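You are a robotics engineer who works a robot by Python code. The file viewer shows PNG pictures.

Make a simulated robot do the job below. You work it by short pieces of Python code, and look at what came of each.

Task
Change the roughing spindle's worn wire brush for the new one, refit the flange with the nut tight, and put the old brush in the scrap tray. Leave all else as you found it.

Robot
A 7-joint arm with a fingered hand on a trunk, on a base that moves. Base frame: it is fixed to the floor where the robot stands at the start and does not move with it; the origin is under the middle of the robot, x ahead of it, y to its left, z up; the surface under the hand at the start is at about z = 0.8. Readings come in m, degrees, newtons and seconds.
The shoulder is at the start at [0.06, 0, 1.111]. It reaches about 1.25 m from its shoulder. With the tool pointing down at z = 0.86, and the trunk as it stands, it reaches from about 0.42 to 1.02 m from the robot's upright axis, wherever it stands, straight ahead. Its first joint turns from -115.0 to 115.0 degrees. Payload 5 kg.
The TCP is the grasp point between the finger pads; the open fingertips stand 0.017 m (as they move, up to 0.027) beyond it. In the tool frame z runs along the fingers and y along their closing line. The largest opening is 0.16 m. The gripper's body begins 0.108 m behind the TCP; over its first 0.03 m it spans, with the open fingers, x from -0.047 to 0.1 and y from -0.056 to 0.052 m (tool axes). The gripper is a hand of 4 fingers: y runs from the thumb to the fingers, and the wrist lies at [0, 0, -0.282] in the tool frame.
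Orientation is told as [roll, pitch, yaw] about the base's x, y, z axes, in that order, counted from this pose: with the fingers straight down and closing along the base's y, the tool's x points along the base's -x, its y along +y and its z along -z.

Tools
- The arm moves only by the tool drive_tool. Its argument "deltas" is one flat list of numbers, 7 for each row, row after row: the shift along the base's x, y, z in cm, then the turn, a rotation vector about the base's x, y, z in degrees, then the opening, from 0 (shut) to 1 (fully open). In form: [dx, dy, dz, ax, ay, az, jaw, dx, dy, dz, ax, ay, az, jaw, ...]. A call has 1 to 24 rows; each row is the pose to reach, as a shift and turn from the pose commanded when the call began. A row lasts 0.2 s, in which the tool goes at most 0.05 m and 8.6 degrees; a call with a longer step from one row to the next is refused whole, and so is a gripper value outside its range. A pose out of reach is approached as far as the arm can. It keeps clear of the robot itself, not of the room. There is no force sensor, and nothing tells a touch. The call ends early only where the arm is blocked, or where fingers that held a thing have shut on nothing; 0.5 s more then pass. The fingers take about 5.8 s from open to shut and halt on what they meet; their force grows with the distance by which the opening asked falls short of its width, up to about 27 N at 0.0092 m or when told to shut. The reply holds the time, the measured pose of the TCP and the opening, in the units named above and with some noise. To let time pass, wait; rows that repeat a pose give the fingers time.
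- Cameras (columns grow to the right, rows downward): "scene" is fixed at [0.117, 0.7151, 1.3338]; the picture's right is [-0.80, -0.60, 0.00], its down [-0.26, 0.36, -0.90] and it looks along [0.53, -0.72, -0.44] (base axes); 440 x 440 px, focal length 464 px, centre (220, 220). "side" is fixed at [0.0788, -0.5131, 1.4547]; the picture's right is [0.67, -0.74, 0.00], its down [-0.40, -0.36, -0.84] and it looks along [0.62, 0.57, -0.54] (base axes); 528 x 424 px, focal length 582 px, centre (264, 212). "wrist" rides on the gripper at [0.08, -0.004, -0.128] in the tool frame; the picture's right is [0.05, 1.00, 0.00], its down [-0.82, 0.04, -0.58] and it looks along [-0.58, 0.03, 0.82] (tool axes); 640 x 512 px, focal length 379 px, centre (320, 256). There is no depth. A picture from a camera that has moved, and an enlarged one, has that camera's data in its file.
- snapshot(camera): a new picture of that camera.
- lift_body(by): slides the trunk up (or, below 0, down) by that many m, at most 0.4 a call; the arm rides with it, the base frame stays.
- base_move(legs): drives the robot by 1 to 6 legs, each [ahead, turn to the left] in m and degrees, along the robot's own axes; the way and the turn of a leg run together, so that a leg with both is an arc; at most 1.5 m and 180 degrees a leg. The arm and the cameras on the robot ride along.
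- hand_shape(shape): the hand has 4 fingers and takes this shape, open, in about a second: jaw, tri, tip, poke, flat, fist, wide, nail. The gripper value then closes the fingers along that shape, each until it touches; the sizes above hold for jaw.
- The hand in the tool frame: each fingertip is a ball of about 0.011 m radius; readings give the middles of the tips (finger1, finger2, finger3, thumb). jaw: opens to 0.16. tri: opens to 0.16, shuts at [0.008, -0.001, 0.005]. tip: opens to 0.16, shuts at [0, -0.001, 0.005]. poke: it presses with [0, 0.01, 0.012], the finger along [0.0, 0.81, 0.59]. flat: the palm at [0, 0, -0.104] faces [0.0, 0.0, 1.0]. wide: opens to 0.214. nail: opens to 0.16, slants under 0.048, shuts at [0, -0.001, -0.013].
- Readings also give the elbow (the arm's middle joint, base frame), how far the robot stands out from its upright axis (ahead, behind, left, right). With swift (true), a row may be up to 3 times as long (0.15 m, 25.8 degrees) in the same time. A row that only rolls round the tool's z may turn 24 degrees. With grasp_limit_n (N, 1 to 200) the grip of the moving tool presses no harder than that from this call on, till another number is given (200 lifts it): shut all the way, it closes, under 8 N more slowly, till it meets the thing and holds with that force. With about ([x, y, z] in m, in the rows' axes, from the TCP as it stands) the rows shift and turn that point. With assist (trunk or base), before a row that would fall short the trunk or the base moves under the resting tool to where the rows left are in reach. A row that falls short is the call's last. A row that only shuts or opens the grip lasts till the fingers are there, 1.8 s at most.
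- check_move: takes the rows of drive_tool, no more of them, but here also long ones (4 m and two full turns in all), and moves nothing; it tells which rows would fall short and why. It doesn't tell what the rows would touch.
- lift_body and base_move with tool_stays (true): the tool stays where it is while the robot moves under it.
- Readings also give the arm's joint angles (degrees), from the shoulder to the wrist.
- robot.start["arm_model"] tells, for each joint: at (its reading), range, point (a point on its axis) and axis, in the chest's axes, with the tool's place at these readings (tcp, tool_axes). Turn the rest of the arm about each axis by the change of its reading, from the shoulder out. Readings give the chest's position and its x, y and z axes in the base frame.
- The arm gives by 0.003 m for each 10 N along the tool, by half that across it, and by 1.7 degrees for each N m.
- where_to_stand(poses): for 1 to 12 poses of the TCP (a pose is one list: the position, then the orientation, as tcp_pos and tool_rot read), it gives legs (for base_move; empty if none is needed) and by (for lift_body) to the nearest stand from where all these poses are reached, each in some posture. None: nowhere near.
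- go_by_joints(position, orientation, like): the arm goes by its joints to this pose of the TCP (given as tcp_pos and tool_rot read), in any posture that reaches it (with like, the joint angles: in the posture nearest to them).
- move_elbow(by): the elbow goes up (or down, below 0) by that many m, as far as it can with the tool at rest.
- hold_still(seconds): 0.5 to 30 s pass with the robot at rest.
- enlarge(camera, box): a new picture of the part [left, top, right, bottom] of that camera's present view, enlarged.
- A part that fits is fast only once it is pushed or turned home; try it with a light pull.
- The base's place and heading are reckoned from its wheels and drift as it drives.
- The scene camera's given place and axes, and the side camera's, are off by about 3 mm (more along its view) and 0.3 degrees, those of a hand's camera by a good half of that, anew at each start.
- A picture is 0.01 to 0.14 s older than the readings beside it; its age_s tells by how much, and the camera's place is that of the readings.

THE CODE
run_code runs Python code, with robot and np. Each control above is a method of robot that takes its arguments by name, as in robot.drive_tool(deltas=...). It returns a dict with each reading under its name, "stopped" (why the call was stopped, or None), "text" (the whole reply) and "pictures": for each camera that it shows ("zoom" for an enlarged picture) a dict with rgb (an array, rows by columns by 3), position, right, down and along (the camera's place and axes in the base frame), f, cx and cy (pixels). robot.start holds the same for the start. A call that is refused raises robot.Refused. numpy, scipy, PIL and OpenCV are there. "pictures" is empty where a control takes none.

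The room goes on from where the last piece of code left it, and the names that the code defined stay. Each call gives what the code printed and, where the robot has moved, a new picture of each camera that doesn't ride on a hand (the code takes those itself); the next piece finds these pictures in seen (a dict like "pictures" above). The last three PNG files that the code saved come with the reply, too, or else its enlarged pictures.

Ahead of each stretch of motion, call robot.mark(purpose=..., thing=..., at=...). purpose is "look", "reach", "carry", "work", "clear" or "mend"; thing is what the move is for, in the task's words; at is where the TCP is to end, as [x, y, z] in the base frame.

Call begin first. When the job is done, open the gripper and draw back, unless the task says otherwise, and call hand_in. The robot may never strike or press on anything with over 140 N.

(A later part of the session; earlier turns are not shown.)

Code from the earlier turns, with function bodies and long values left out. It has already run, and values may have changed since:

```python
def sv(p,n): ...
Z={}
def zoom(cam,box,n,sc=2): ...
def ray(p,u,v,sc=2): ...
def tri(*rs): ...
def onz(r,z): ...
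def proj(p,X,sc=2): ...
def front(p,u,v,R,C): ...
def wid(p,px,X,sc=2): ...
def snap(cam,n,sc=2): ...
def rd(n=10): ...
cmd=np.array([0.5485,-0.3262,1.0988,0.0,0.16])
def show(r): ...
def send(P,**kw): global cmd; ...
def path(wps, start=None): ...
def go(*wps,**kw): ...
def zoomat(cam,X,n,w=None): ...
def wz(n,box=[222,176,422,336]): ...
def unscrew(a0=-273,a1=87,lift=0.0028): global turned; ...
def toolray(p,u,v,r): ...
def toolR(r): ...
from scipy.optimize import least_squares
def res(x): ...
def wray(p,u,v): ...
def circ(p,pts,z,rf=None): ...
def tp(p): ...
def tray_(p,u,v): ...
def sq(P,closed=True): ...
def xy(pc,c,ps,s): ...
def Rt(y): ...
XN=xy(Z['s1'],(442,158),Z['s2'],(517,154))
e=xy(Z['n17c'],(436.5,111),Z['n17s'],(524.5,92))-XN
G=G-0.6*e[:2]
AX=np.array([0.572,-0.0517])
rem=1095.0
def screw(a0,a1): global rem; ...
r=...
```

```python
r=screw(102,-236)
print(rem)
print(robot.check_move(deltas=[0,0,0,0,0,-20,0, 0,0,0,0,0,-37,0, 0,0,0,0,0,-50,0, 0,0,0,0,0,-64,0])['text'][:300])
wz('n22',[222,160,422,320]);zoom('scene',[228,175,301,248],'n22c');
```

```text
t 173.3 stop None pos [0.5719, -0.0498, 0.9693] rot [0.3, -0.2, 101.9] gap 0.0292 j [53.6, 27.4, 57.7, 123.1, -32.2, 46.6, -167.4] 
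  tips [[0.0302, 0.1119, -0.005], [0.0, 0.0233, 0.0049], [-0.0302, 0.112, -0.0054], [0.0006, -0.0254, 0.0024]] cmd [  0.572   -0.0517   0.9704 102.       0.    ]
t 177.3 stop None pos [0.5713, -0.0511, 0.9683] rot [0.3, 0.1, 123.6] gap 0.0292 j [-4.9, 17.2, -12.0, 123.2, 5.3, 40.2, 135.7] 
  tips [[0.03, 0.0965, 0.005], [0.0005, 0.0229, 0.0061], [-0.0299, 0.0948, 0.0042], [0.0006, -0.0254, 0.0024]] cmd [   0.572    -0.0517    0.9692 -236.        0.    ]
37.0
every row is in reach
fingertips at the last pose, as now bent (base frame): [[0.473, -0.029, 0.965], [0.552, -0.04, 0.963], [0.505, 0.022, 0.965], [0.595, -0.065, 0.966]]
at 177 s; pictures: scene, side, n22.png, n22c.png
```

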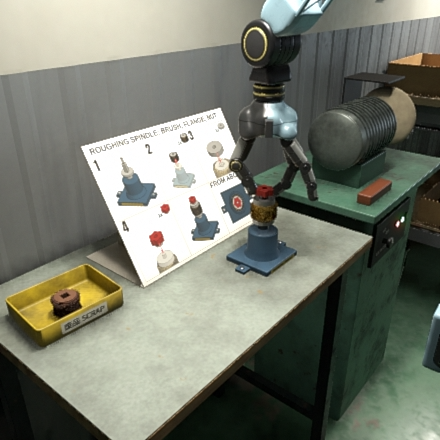

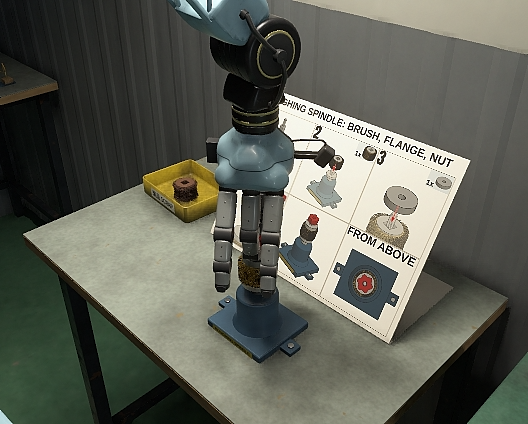

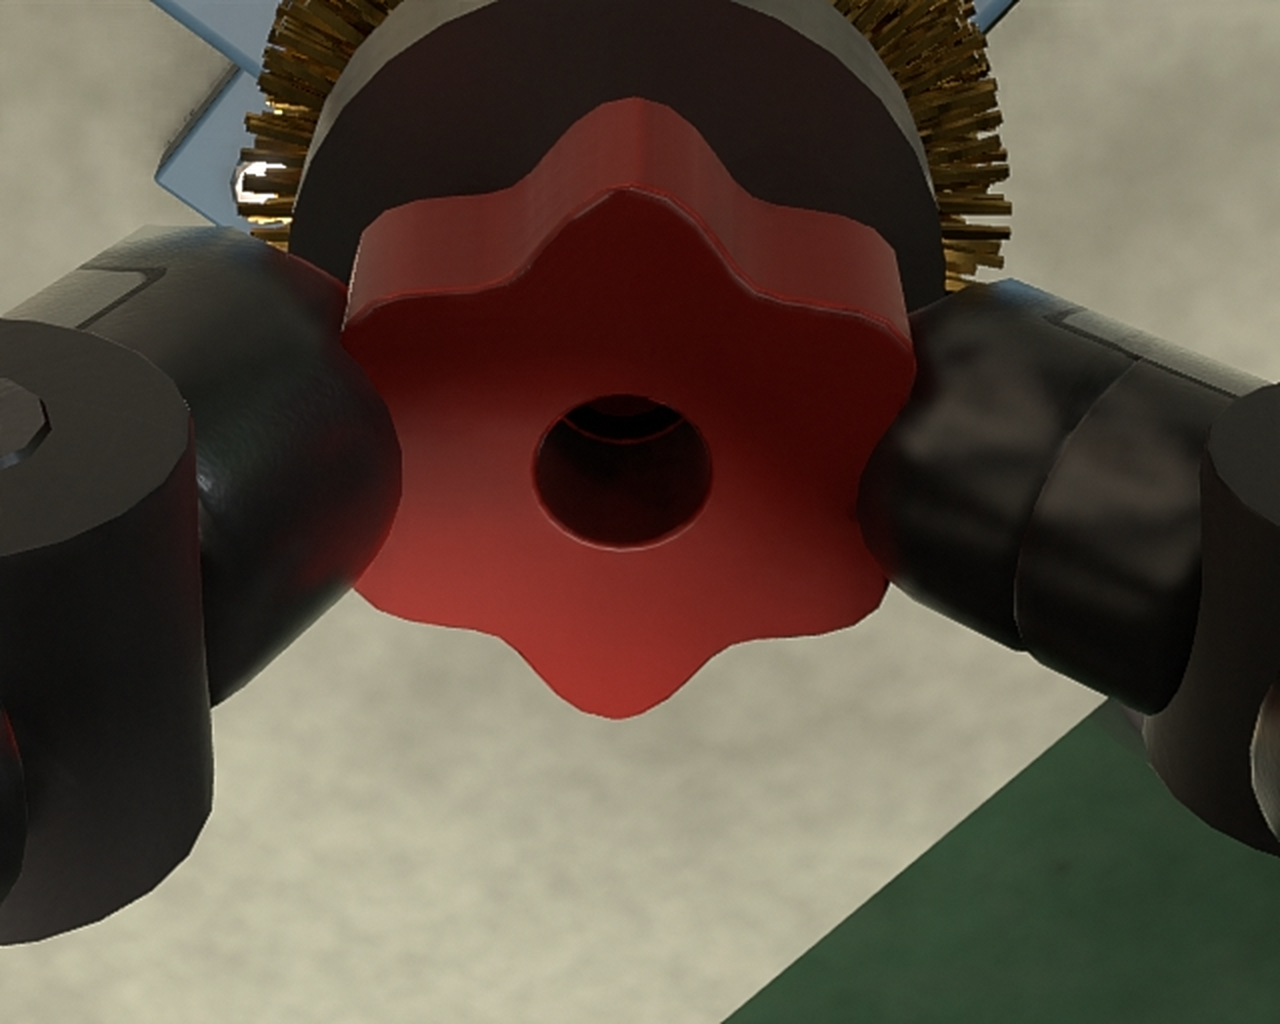

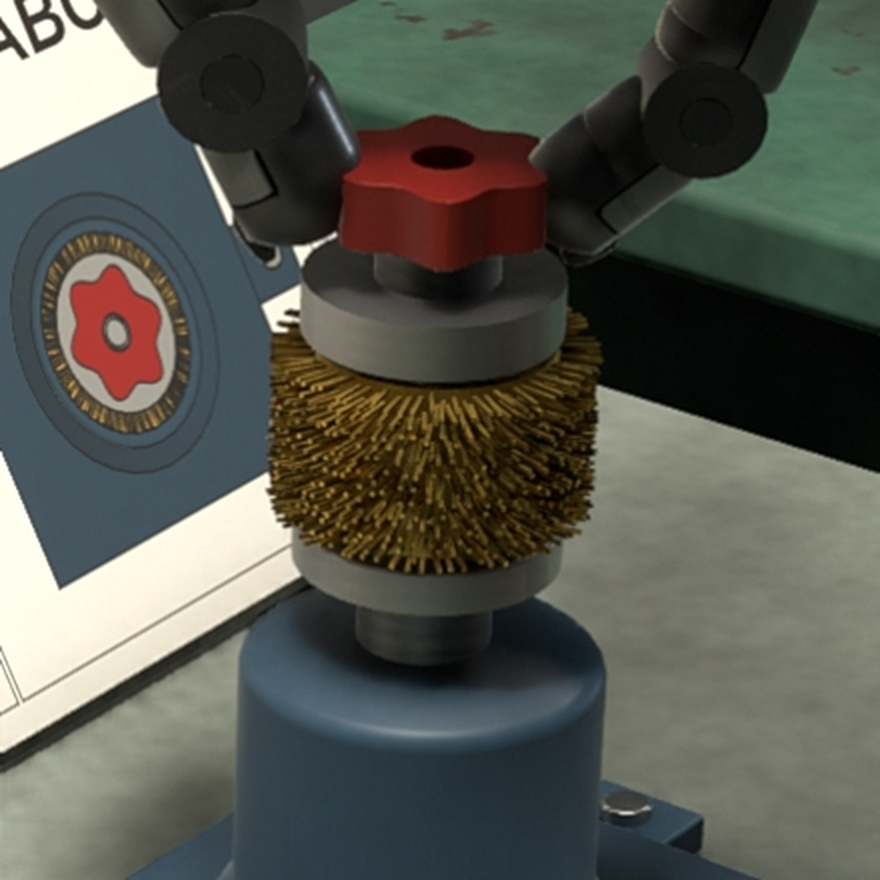

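```python
r=go([*cmd[:3],-268,0,.04,8],[*cmd[:3],-277,0,.04,4.5])
wz('n23',[222,160,422,320]);zoom('scene',[228,175,301,248],'n23c');zoom('side',[214,228,302,299],'n23s');
```

```text
t 178.8 stop None pos [0.5716, -0.0509, 0.9682] rot [0.2, -0.1, 83.1] gap 0.0292 j [-12.3, 17.9, -20.8, 123.2, 9.9, 40.5, 171.9] 
  tips [[0.03, 0.0965, 0.005], [0.0005, 0.0229, 0.0061], [-0.0299, 0.0948, 0.0042], [0.0006, -0.0254, 0.0024]] cmd [   0.572    -0.0517    0.9692 -277.        0.    ]
at 179 s; pictures: scene, side, n23.png, n23c.png, n23s.png
```

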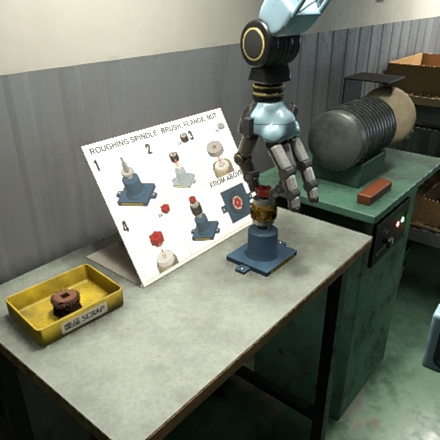

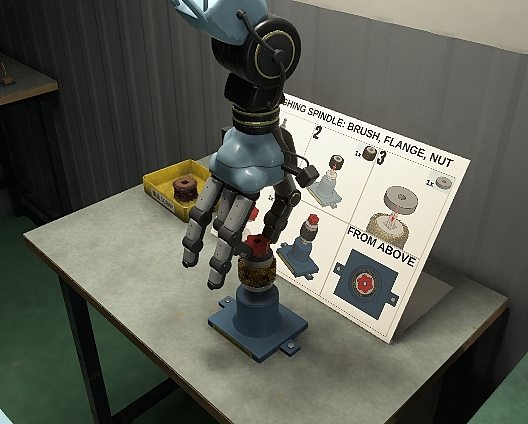

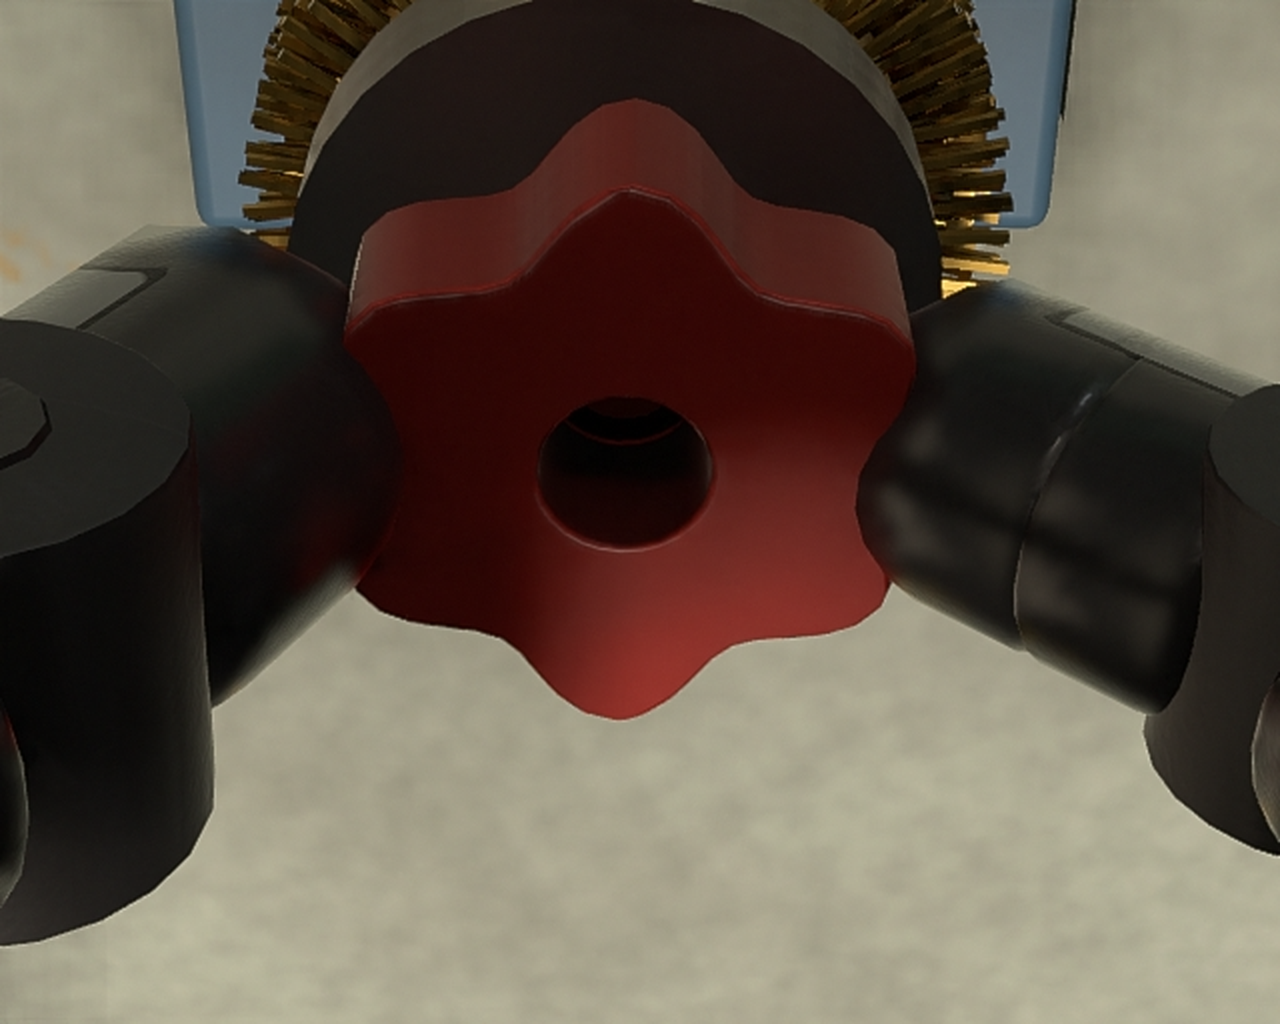

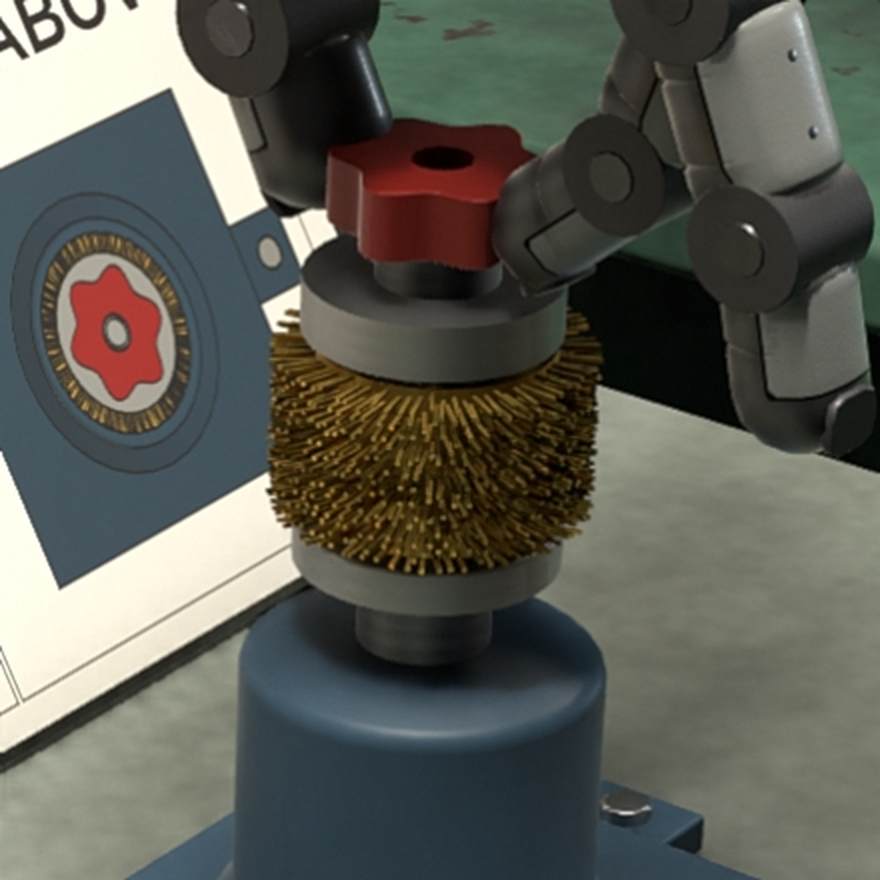

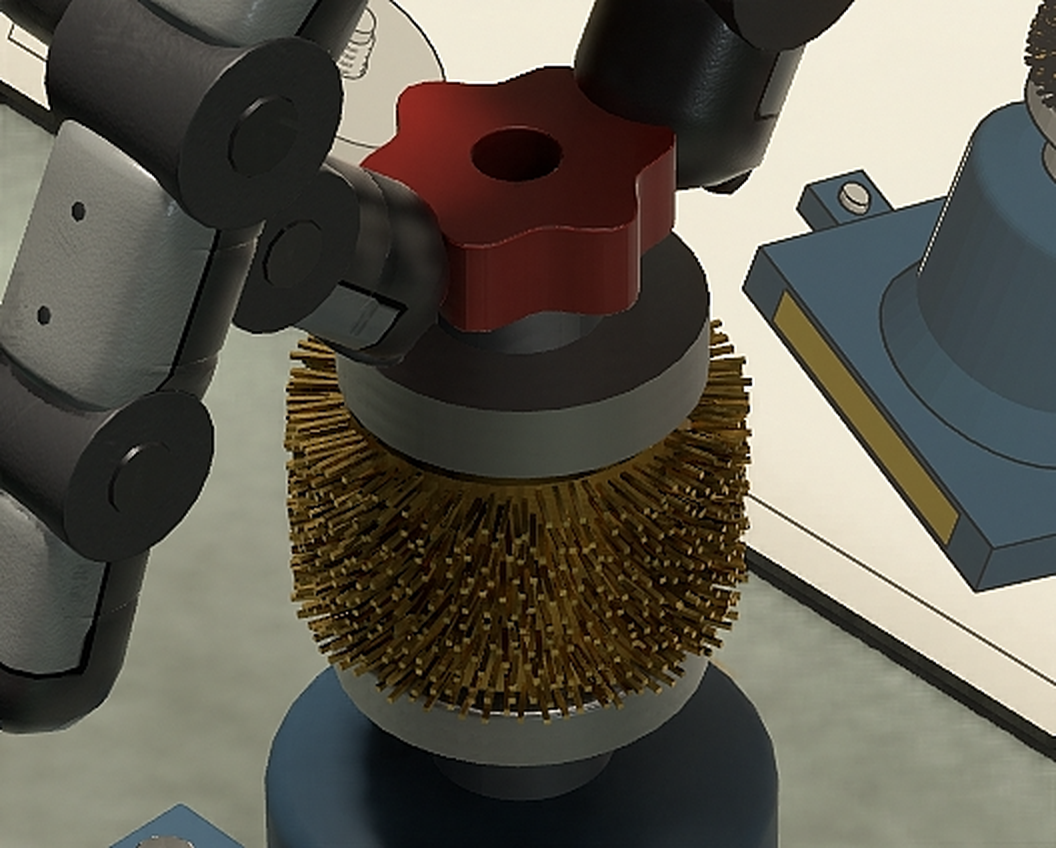

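```python
r=go([*cmd[:3],-287,0,.04,3.4])
wz('n24',[222,160,422,320]);zoom('scene',[228,175,301,248],'n24c');zoom('side',[214,228,302,299],'n24s');
```

```text
t 179.7 stop None pos [0.5717, -0.0507, 0.9682] rot [0.3, -0.2, 73.2] gap 0.0292 j [-28.0, 21.0, -39.3, 123.2, 20.0, 42.2, 172.2] 
  tips [[0.03, 0.0965, 0.005], [0.0005, 0.0229, 0.0061], [-0.0299, 0.0948, 0.0042], [0.0006, -0.0254, 0.0024]] cmd [   0.572    -0.0517    0.9692 -287.        0.    ]
at 180 s; pictures: scene, side, n24.png, n24c.png, n24s.png
```

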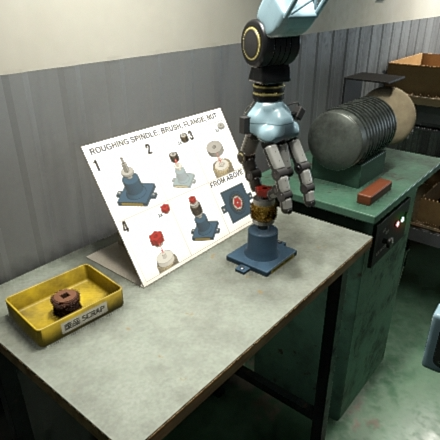

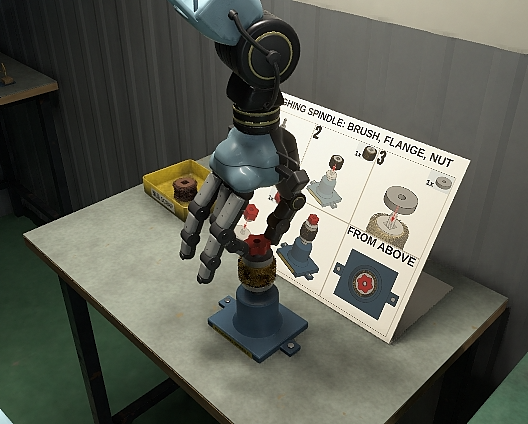

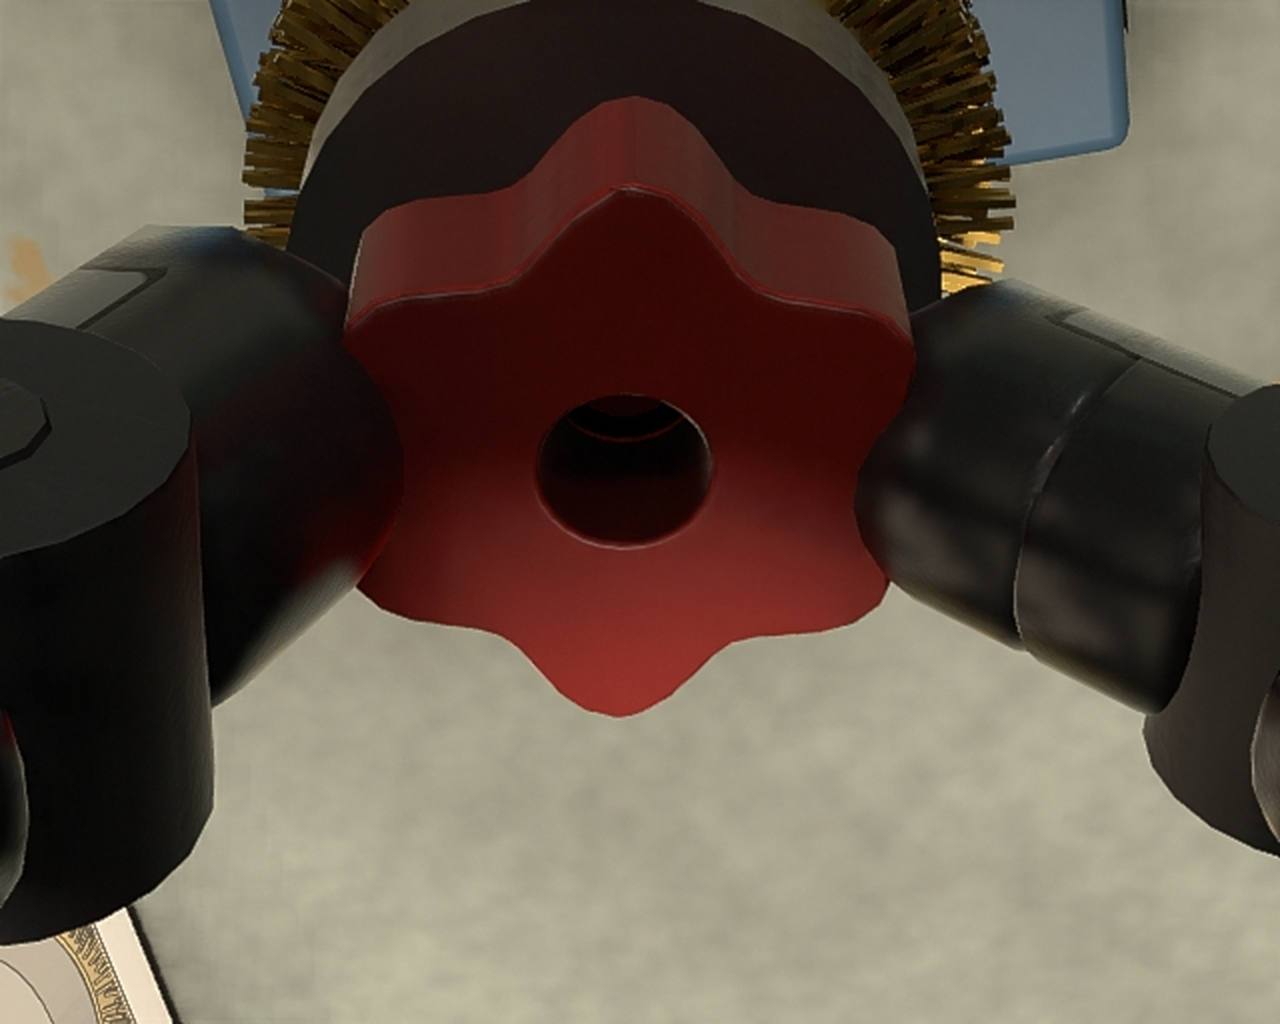

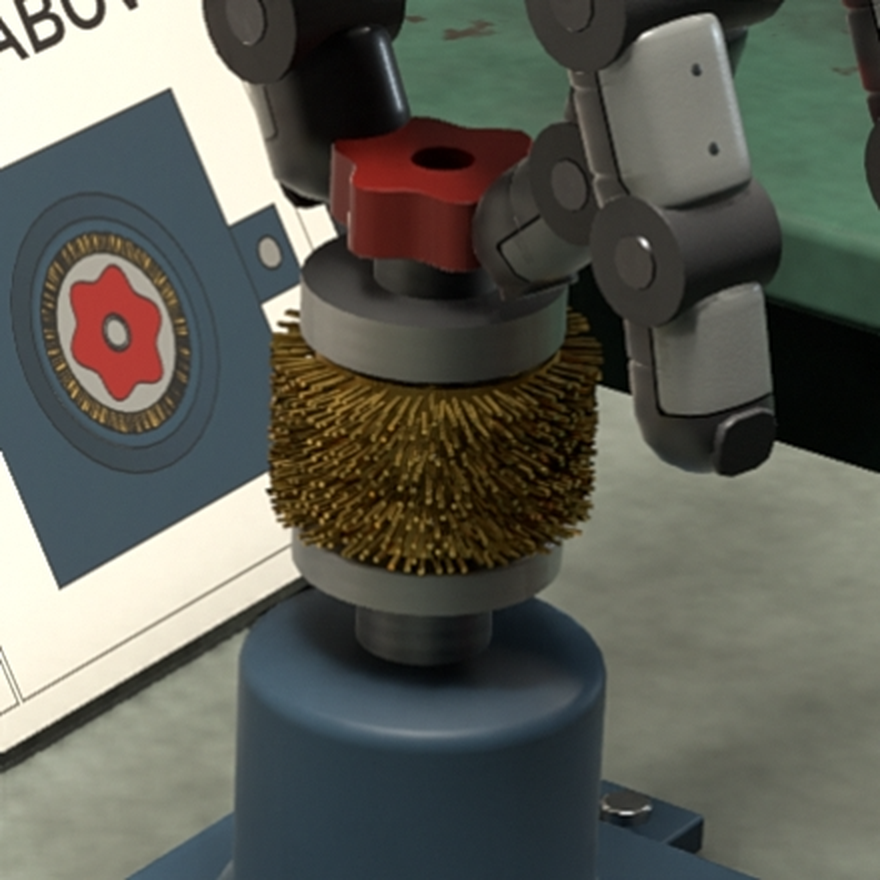

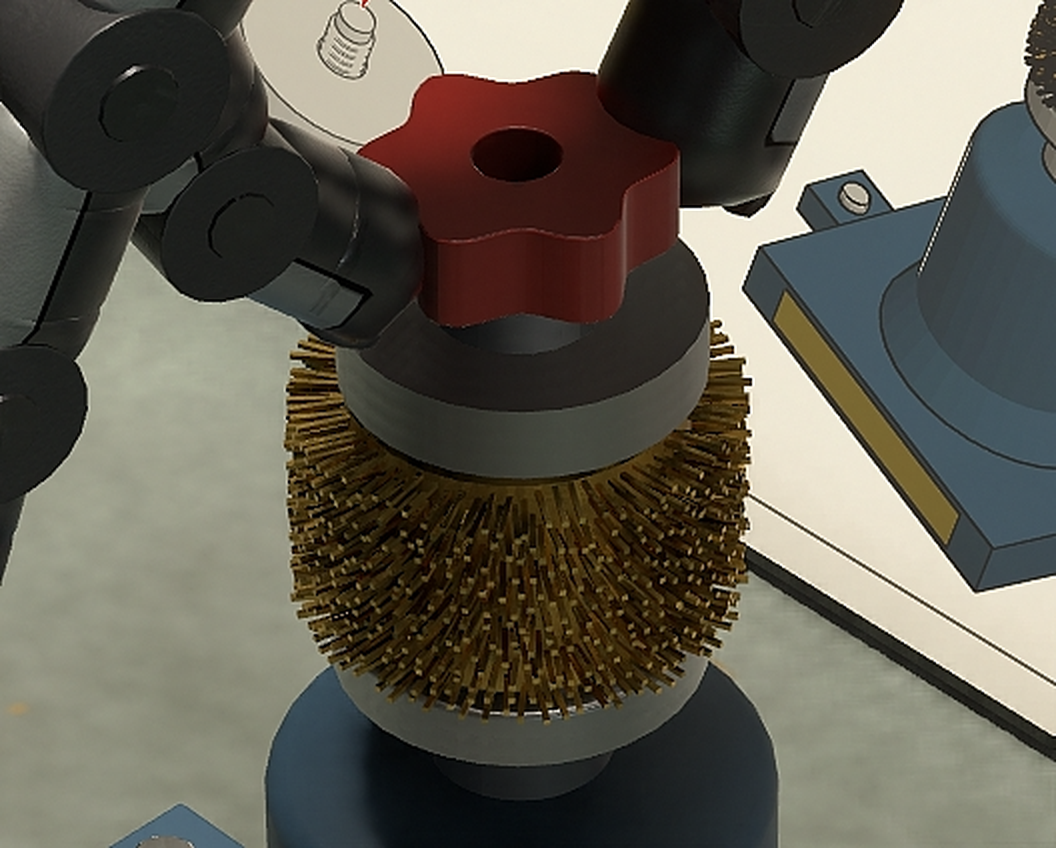

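```python
def nutang(p):
    # angle of the far lobe (outline against the table) about the hole, in the tool frame
    im=p['rgb'].astype(float); m=(im[...,0]>1.6*im[...,1]+8)
    pts=[]
    for u in range(205,420,2):
        vs=np.where(m[285:400,u])[0]
        if len(vs): pts.append(onz(tray_(p,2*u+1,2*(285+vs.max()+1)),-0.002)[:2])
    P=np.array(pts)
    def f(x):
        d=P-x[:2]; th=np.arctan2(d[:,1],d[:,0]); return np.linalg.norm(d,axis=1)-(0.0172+0.0021*np.cos(6*(th-x[2])))
    s=least_squares(f,[0,0,0]); return np.degrees(s.x[2]),s.x[:2]
for n in ['n19','n21','n22','n23','n24']: print(n,nutang(Z[n]))
z=0.9688
robot.mark(purpose='work',thing='nut',at=[*AX,z])
r=go([*cmd[:4],0.049],[*AX,z,-279,0.049],[*AX,z,-167,0.049,.04,23.5],[*AX,z,-167,0.0])
p=wz('n25',[222,160,422,320]); a0=nutang(p)[0]; print(a0)
r=go([*AX,z,-187,0,.04,5])
p=wz('n26',[222,160,422,320]); print(nutang(p))
zoom('scene',[228,175,301,248],'n26c');zoom('side',[214,228,302,299],'n26s');
```

```text
n19 (np.float64(-0.6339538364800535), array([-0.0006, -0.0005]))
n21 (np.float64(-0.5455242951427896), array([ 0.0003, -0.0008]))
n22 (np.float64(-0.7915224770012448), array([ 0.0012, -0.0009]))
n23 (np.float64(-0.6794471091313601), array([ 0.0012, -0.0008]))
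n24 (np.float64(-0.9843925427812816), array([ 0.0014, -0.0009]))
t 184.6 stop None pos [0.5709, -0.0514, 0.9681] rot [0.2, 0.0, -167.0] gap 0.0278 j [-8.8, 17.4, -16.5, 123.4, 7.3, 40.0, 64.4] 
  tips [[0.0293, 0.1108, -0.0036], [0.0002, 0.0239, 0.0058], [-0.0302, 0.1119, -0.0047], [-0.0004, -0.0251, 0.0042]] cmd [   0.572    -0.0517    0.9688 -167.        0.    ]
-1.248385382980438
t 185.8 stop None pos [0.5711, -0.0512, 0.968] rot [0.1, 0.2, 173.4] gap 0.0278 j [-12.2, 17.8, -20.5, 123.5, 9.4, 40.0, 82.1] 
  tips [[0.0299, 0.0963, 0.0038], [0.0002, 0.0239, 0.0058], [-0.03, 0.0954, 0.0054], [-0.0011, -0.0249, 0.0049]] cmd [   0.572    -0.0517    0.9688 -187.        0.    ]
(np.float64(-1.9050570743747857), array([ 0.0014, -0.0004]))
at 186 s; pictures: scene, side, n26.png, n26c.png, n26s.png
```

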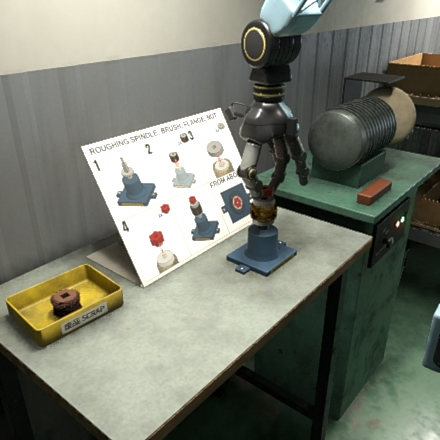

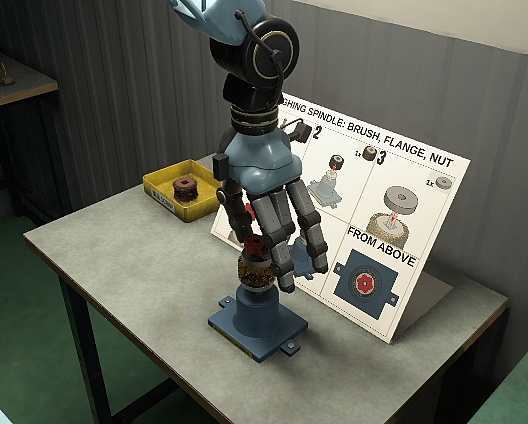

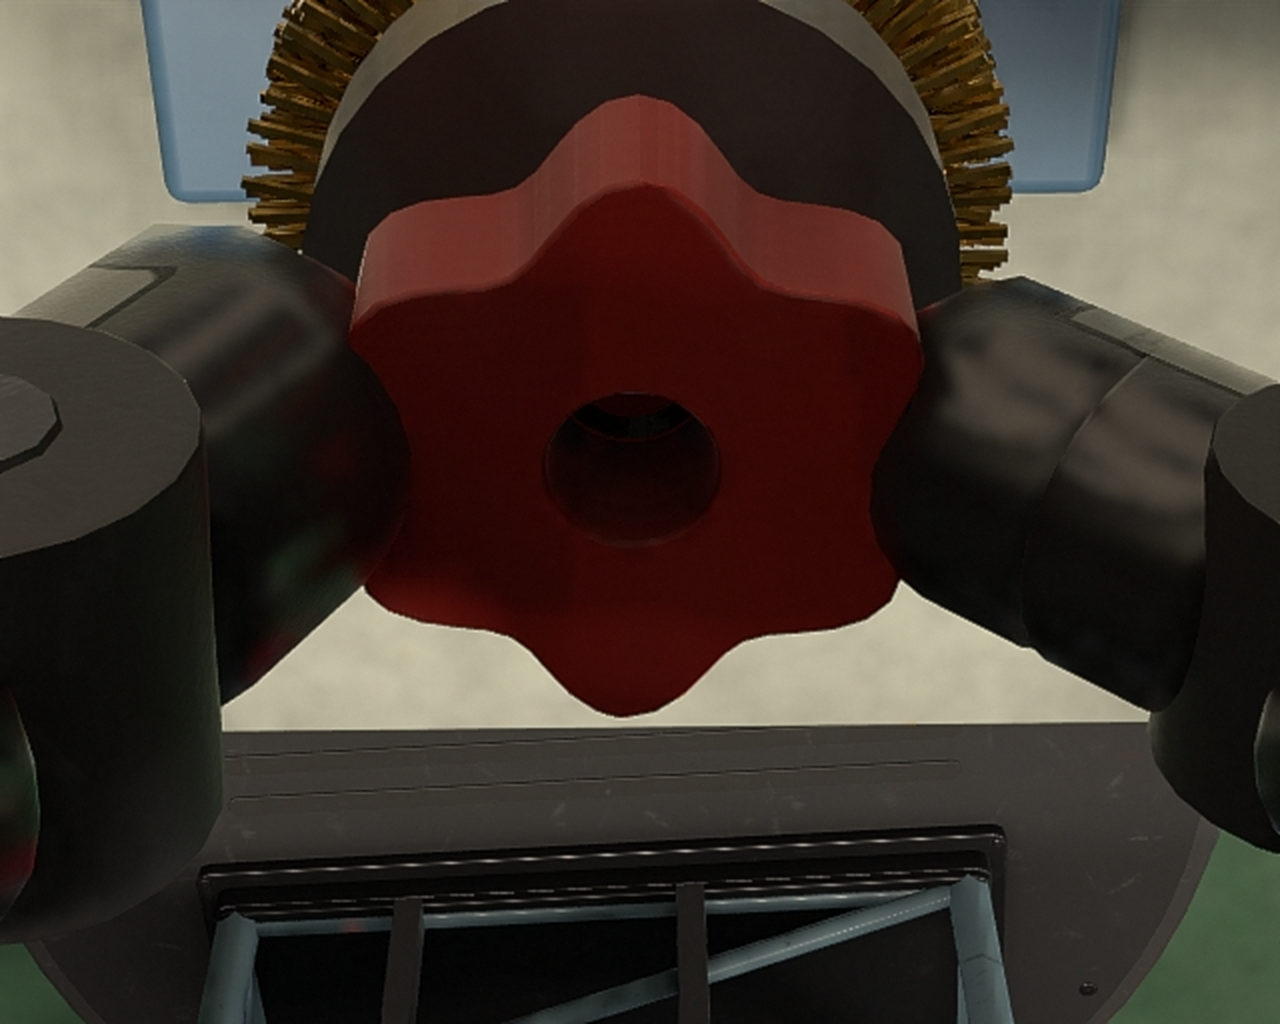

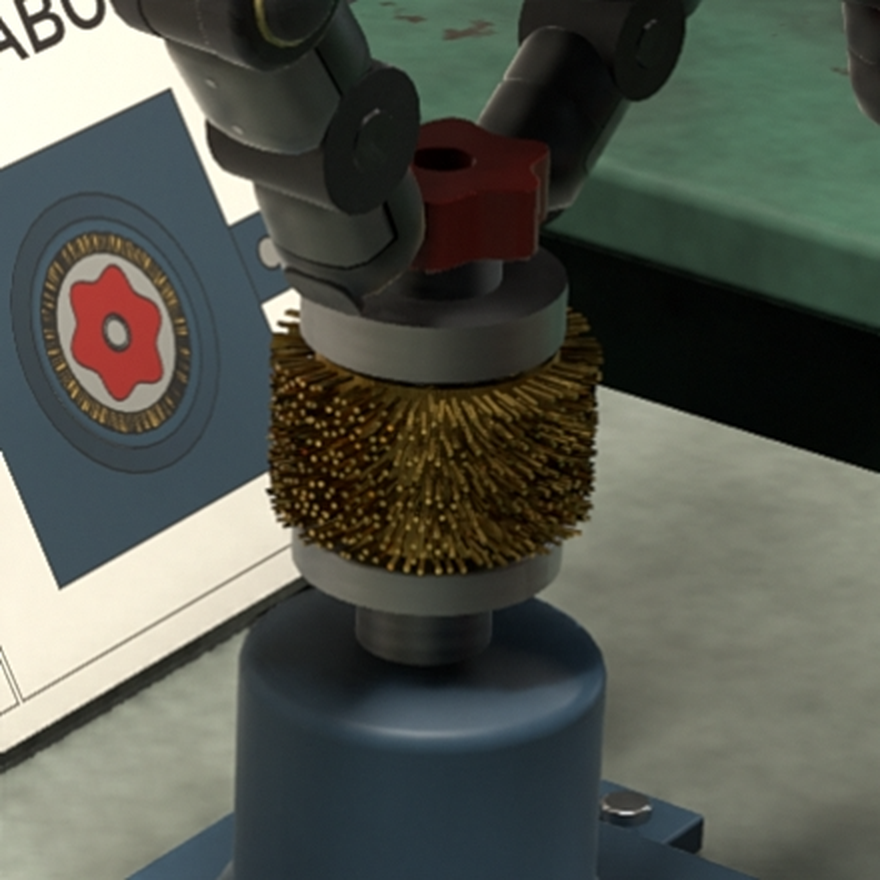

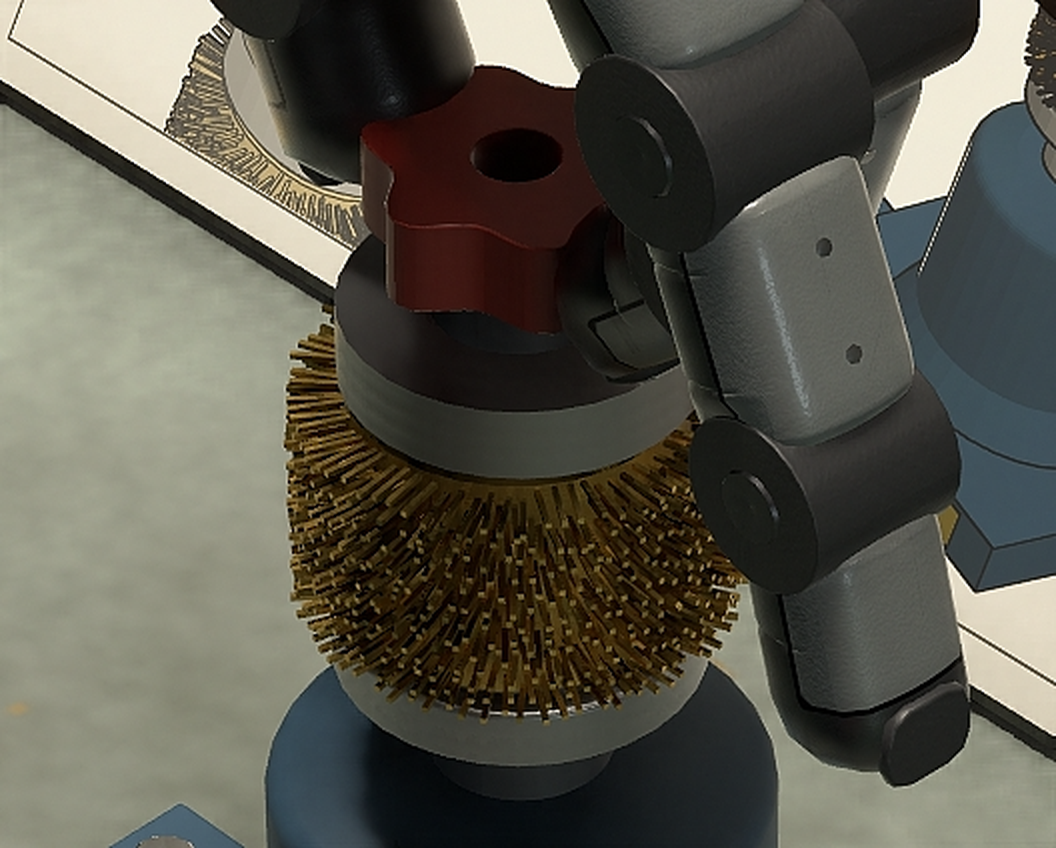

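```python
for k in range(4):
    r=go([*AX,z,cmd[3]-12,0,.04,4])
    p=wz('n27',[222,160,422,320]); a=nutang(p)[0]
    lag=(r['tool_rot'][2]-cmd[3]+180)%360-180
    print('slip',a-a0,'lag',lag)
    if abs(a-a0)>3 or lag>1.2 or r['stopped']: break
zoom('scene',[228,175,301,248],'n27c');zoom('side',[214,228,302,299],'n27s');
```

```text
t 186.7 stop None pos [0.5711, -0.0511, 0.968] rot [0.3, 0.1, 161.4] gap 0.0278 j [-14.6, 18.1, -23.1, 123.4, 10.5, 40.3, 93.1] 
  tips [[0.0299, 0.0949, 0.0035], [0.0002, 0.0239, 0.0058], [-0.03, 0.0954, 0.0054], [-0.0011, -0.0249, 0.0049]] cmd [   0.572    -0.0517    0.9688 -199.        0.    ]
slip -1.184752972019839 lag 0.39999999999997726
t 187.7 stop None pos [0.5713, -0.0509, 0.9679] rot [0.2, 0.1, 149.3] gap 0.0278 j [-16.8, 18.5, -25.6, 123.3, 11.9, 40.5, 103.9] 
  tips [[0.0299, 0.0949, 0.0035], [0.0002, 0.0239, 0.0058], [-0.03, 0.0954, 0.0054], [-0.0001, -0.0267, 0.0036]] cmd [   0.572    -0.0517    0.9688 -211.        0.    ]
slip -1.8529034942589455 lag 0.2999999999999545
t 188.7 stop None pos [0.5715, -0.0508, 0.9679] rot [0.3, 0.2, 137.6] gap 0.0278 j [-19.0, 18.9, -28.2, 123.3, 13.2, 40.7, 114.5] 
  tips [[0.0299, 0.0949, 0.0035], [0.0002, 0.0239, 0.0058], [-0.03, 0.0954, 0.0054], [-0.0001, -0.0267, 0.0036]] cmd [   0.572    -0.0517    0.9688 -223.        0.    ]
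slip -2.9900826262588636 lag 0.6000000000000227
t 189.6 stop None pos [0.5715, -0.0508, 0.9679] rot [0.3, 0.2, 125.6] gap 0.0278 j [-21.3, 19.3, -30.9, 123.3, 14.4, 41.0, 125.1] 
  tips [[0.0299, 0.0949, 0.0035], [0.0002, 0.0239, 0.0058], [-0.03, 0.0954, 0.0054], [0.0004, -0.0258, 0.0039]] cmd [   0.572    -0.0517    0.9688 -235.        0.    ]
slip -4.243701759821538 lag 0.6000000000000227
at 190 s; pictures: scene, side, n27.png, n27c.png, n27s.png
```

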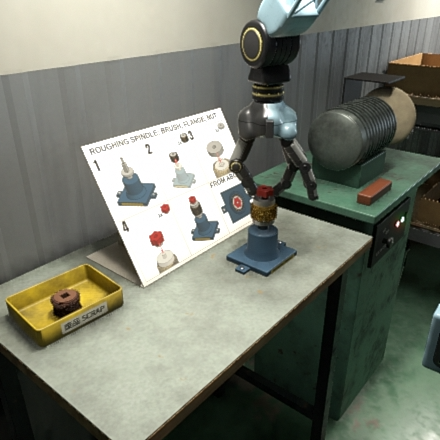

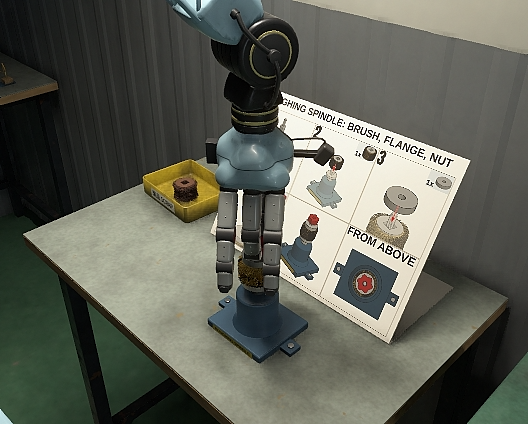

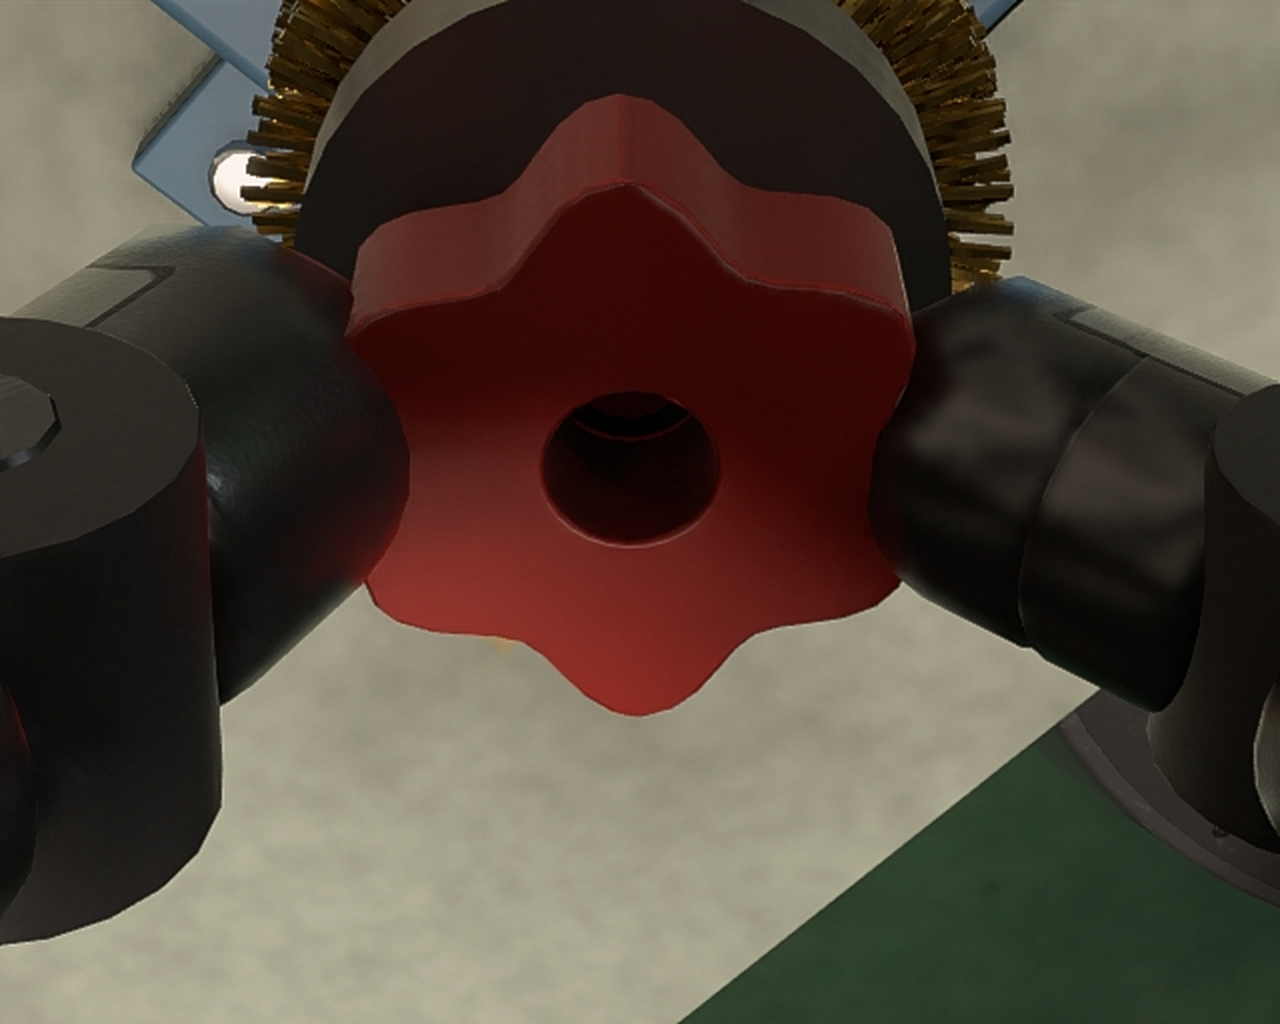

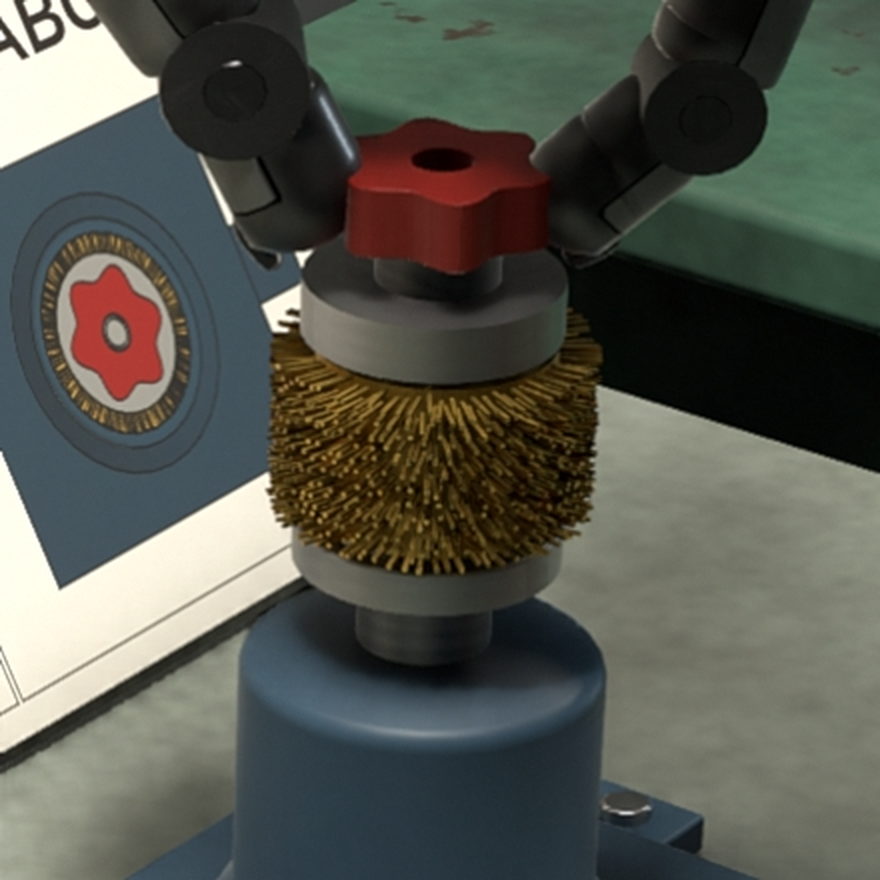

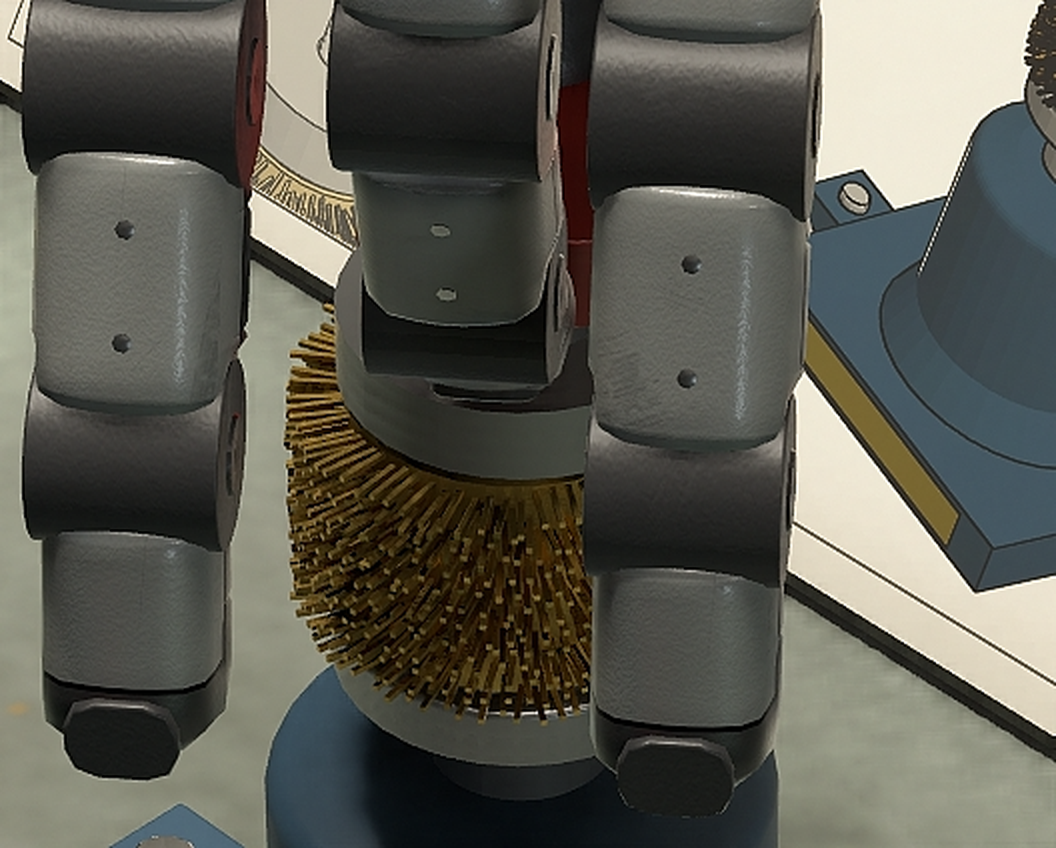

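```python
prev=a
for k in range(3):
    r=go([*AX,z,cmd[3]-12,0,.04,4])
    p=wz('n28',[222,160,422,320]); a=nutang(p)[0]
    lag=(r['tool_rot'][2]-cmd[3]+180)%360-180
    print('slip',a-prev,'lag',lag)
    if abs(a-prev)>3 or lag>1.2 or r['stopped']: break
    prev=a
zoom('scene',[228,175,301,248],'n28c');zoom('side',[214,228,302,299],'n28s');
```

```text
t 190.5 stop None pos [0.5717, -0.0511, 0.968] rot [0.1, 0.1, 114.2] gap 0.0281 j [-23.2, 19.7, -33.4, 123.3, 16.2, 41.2, 134.8] 
  tips [[0.0299, 0.0949, 0.0035], [0.0002, 0.0239, 0.0058], [-0.03, 0.0954, 0.0054], [0.0004, -0.0258, 0.0039]] cmd [   0.572    -0.0517    0.9688 -247.        0.    ]
slip -2.9522230692201887 lag 1.2000000000000455
at 190 s; pictures: scene, side, n28.png, n28c.png, n28s.png
```

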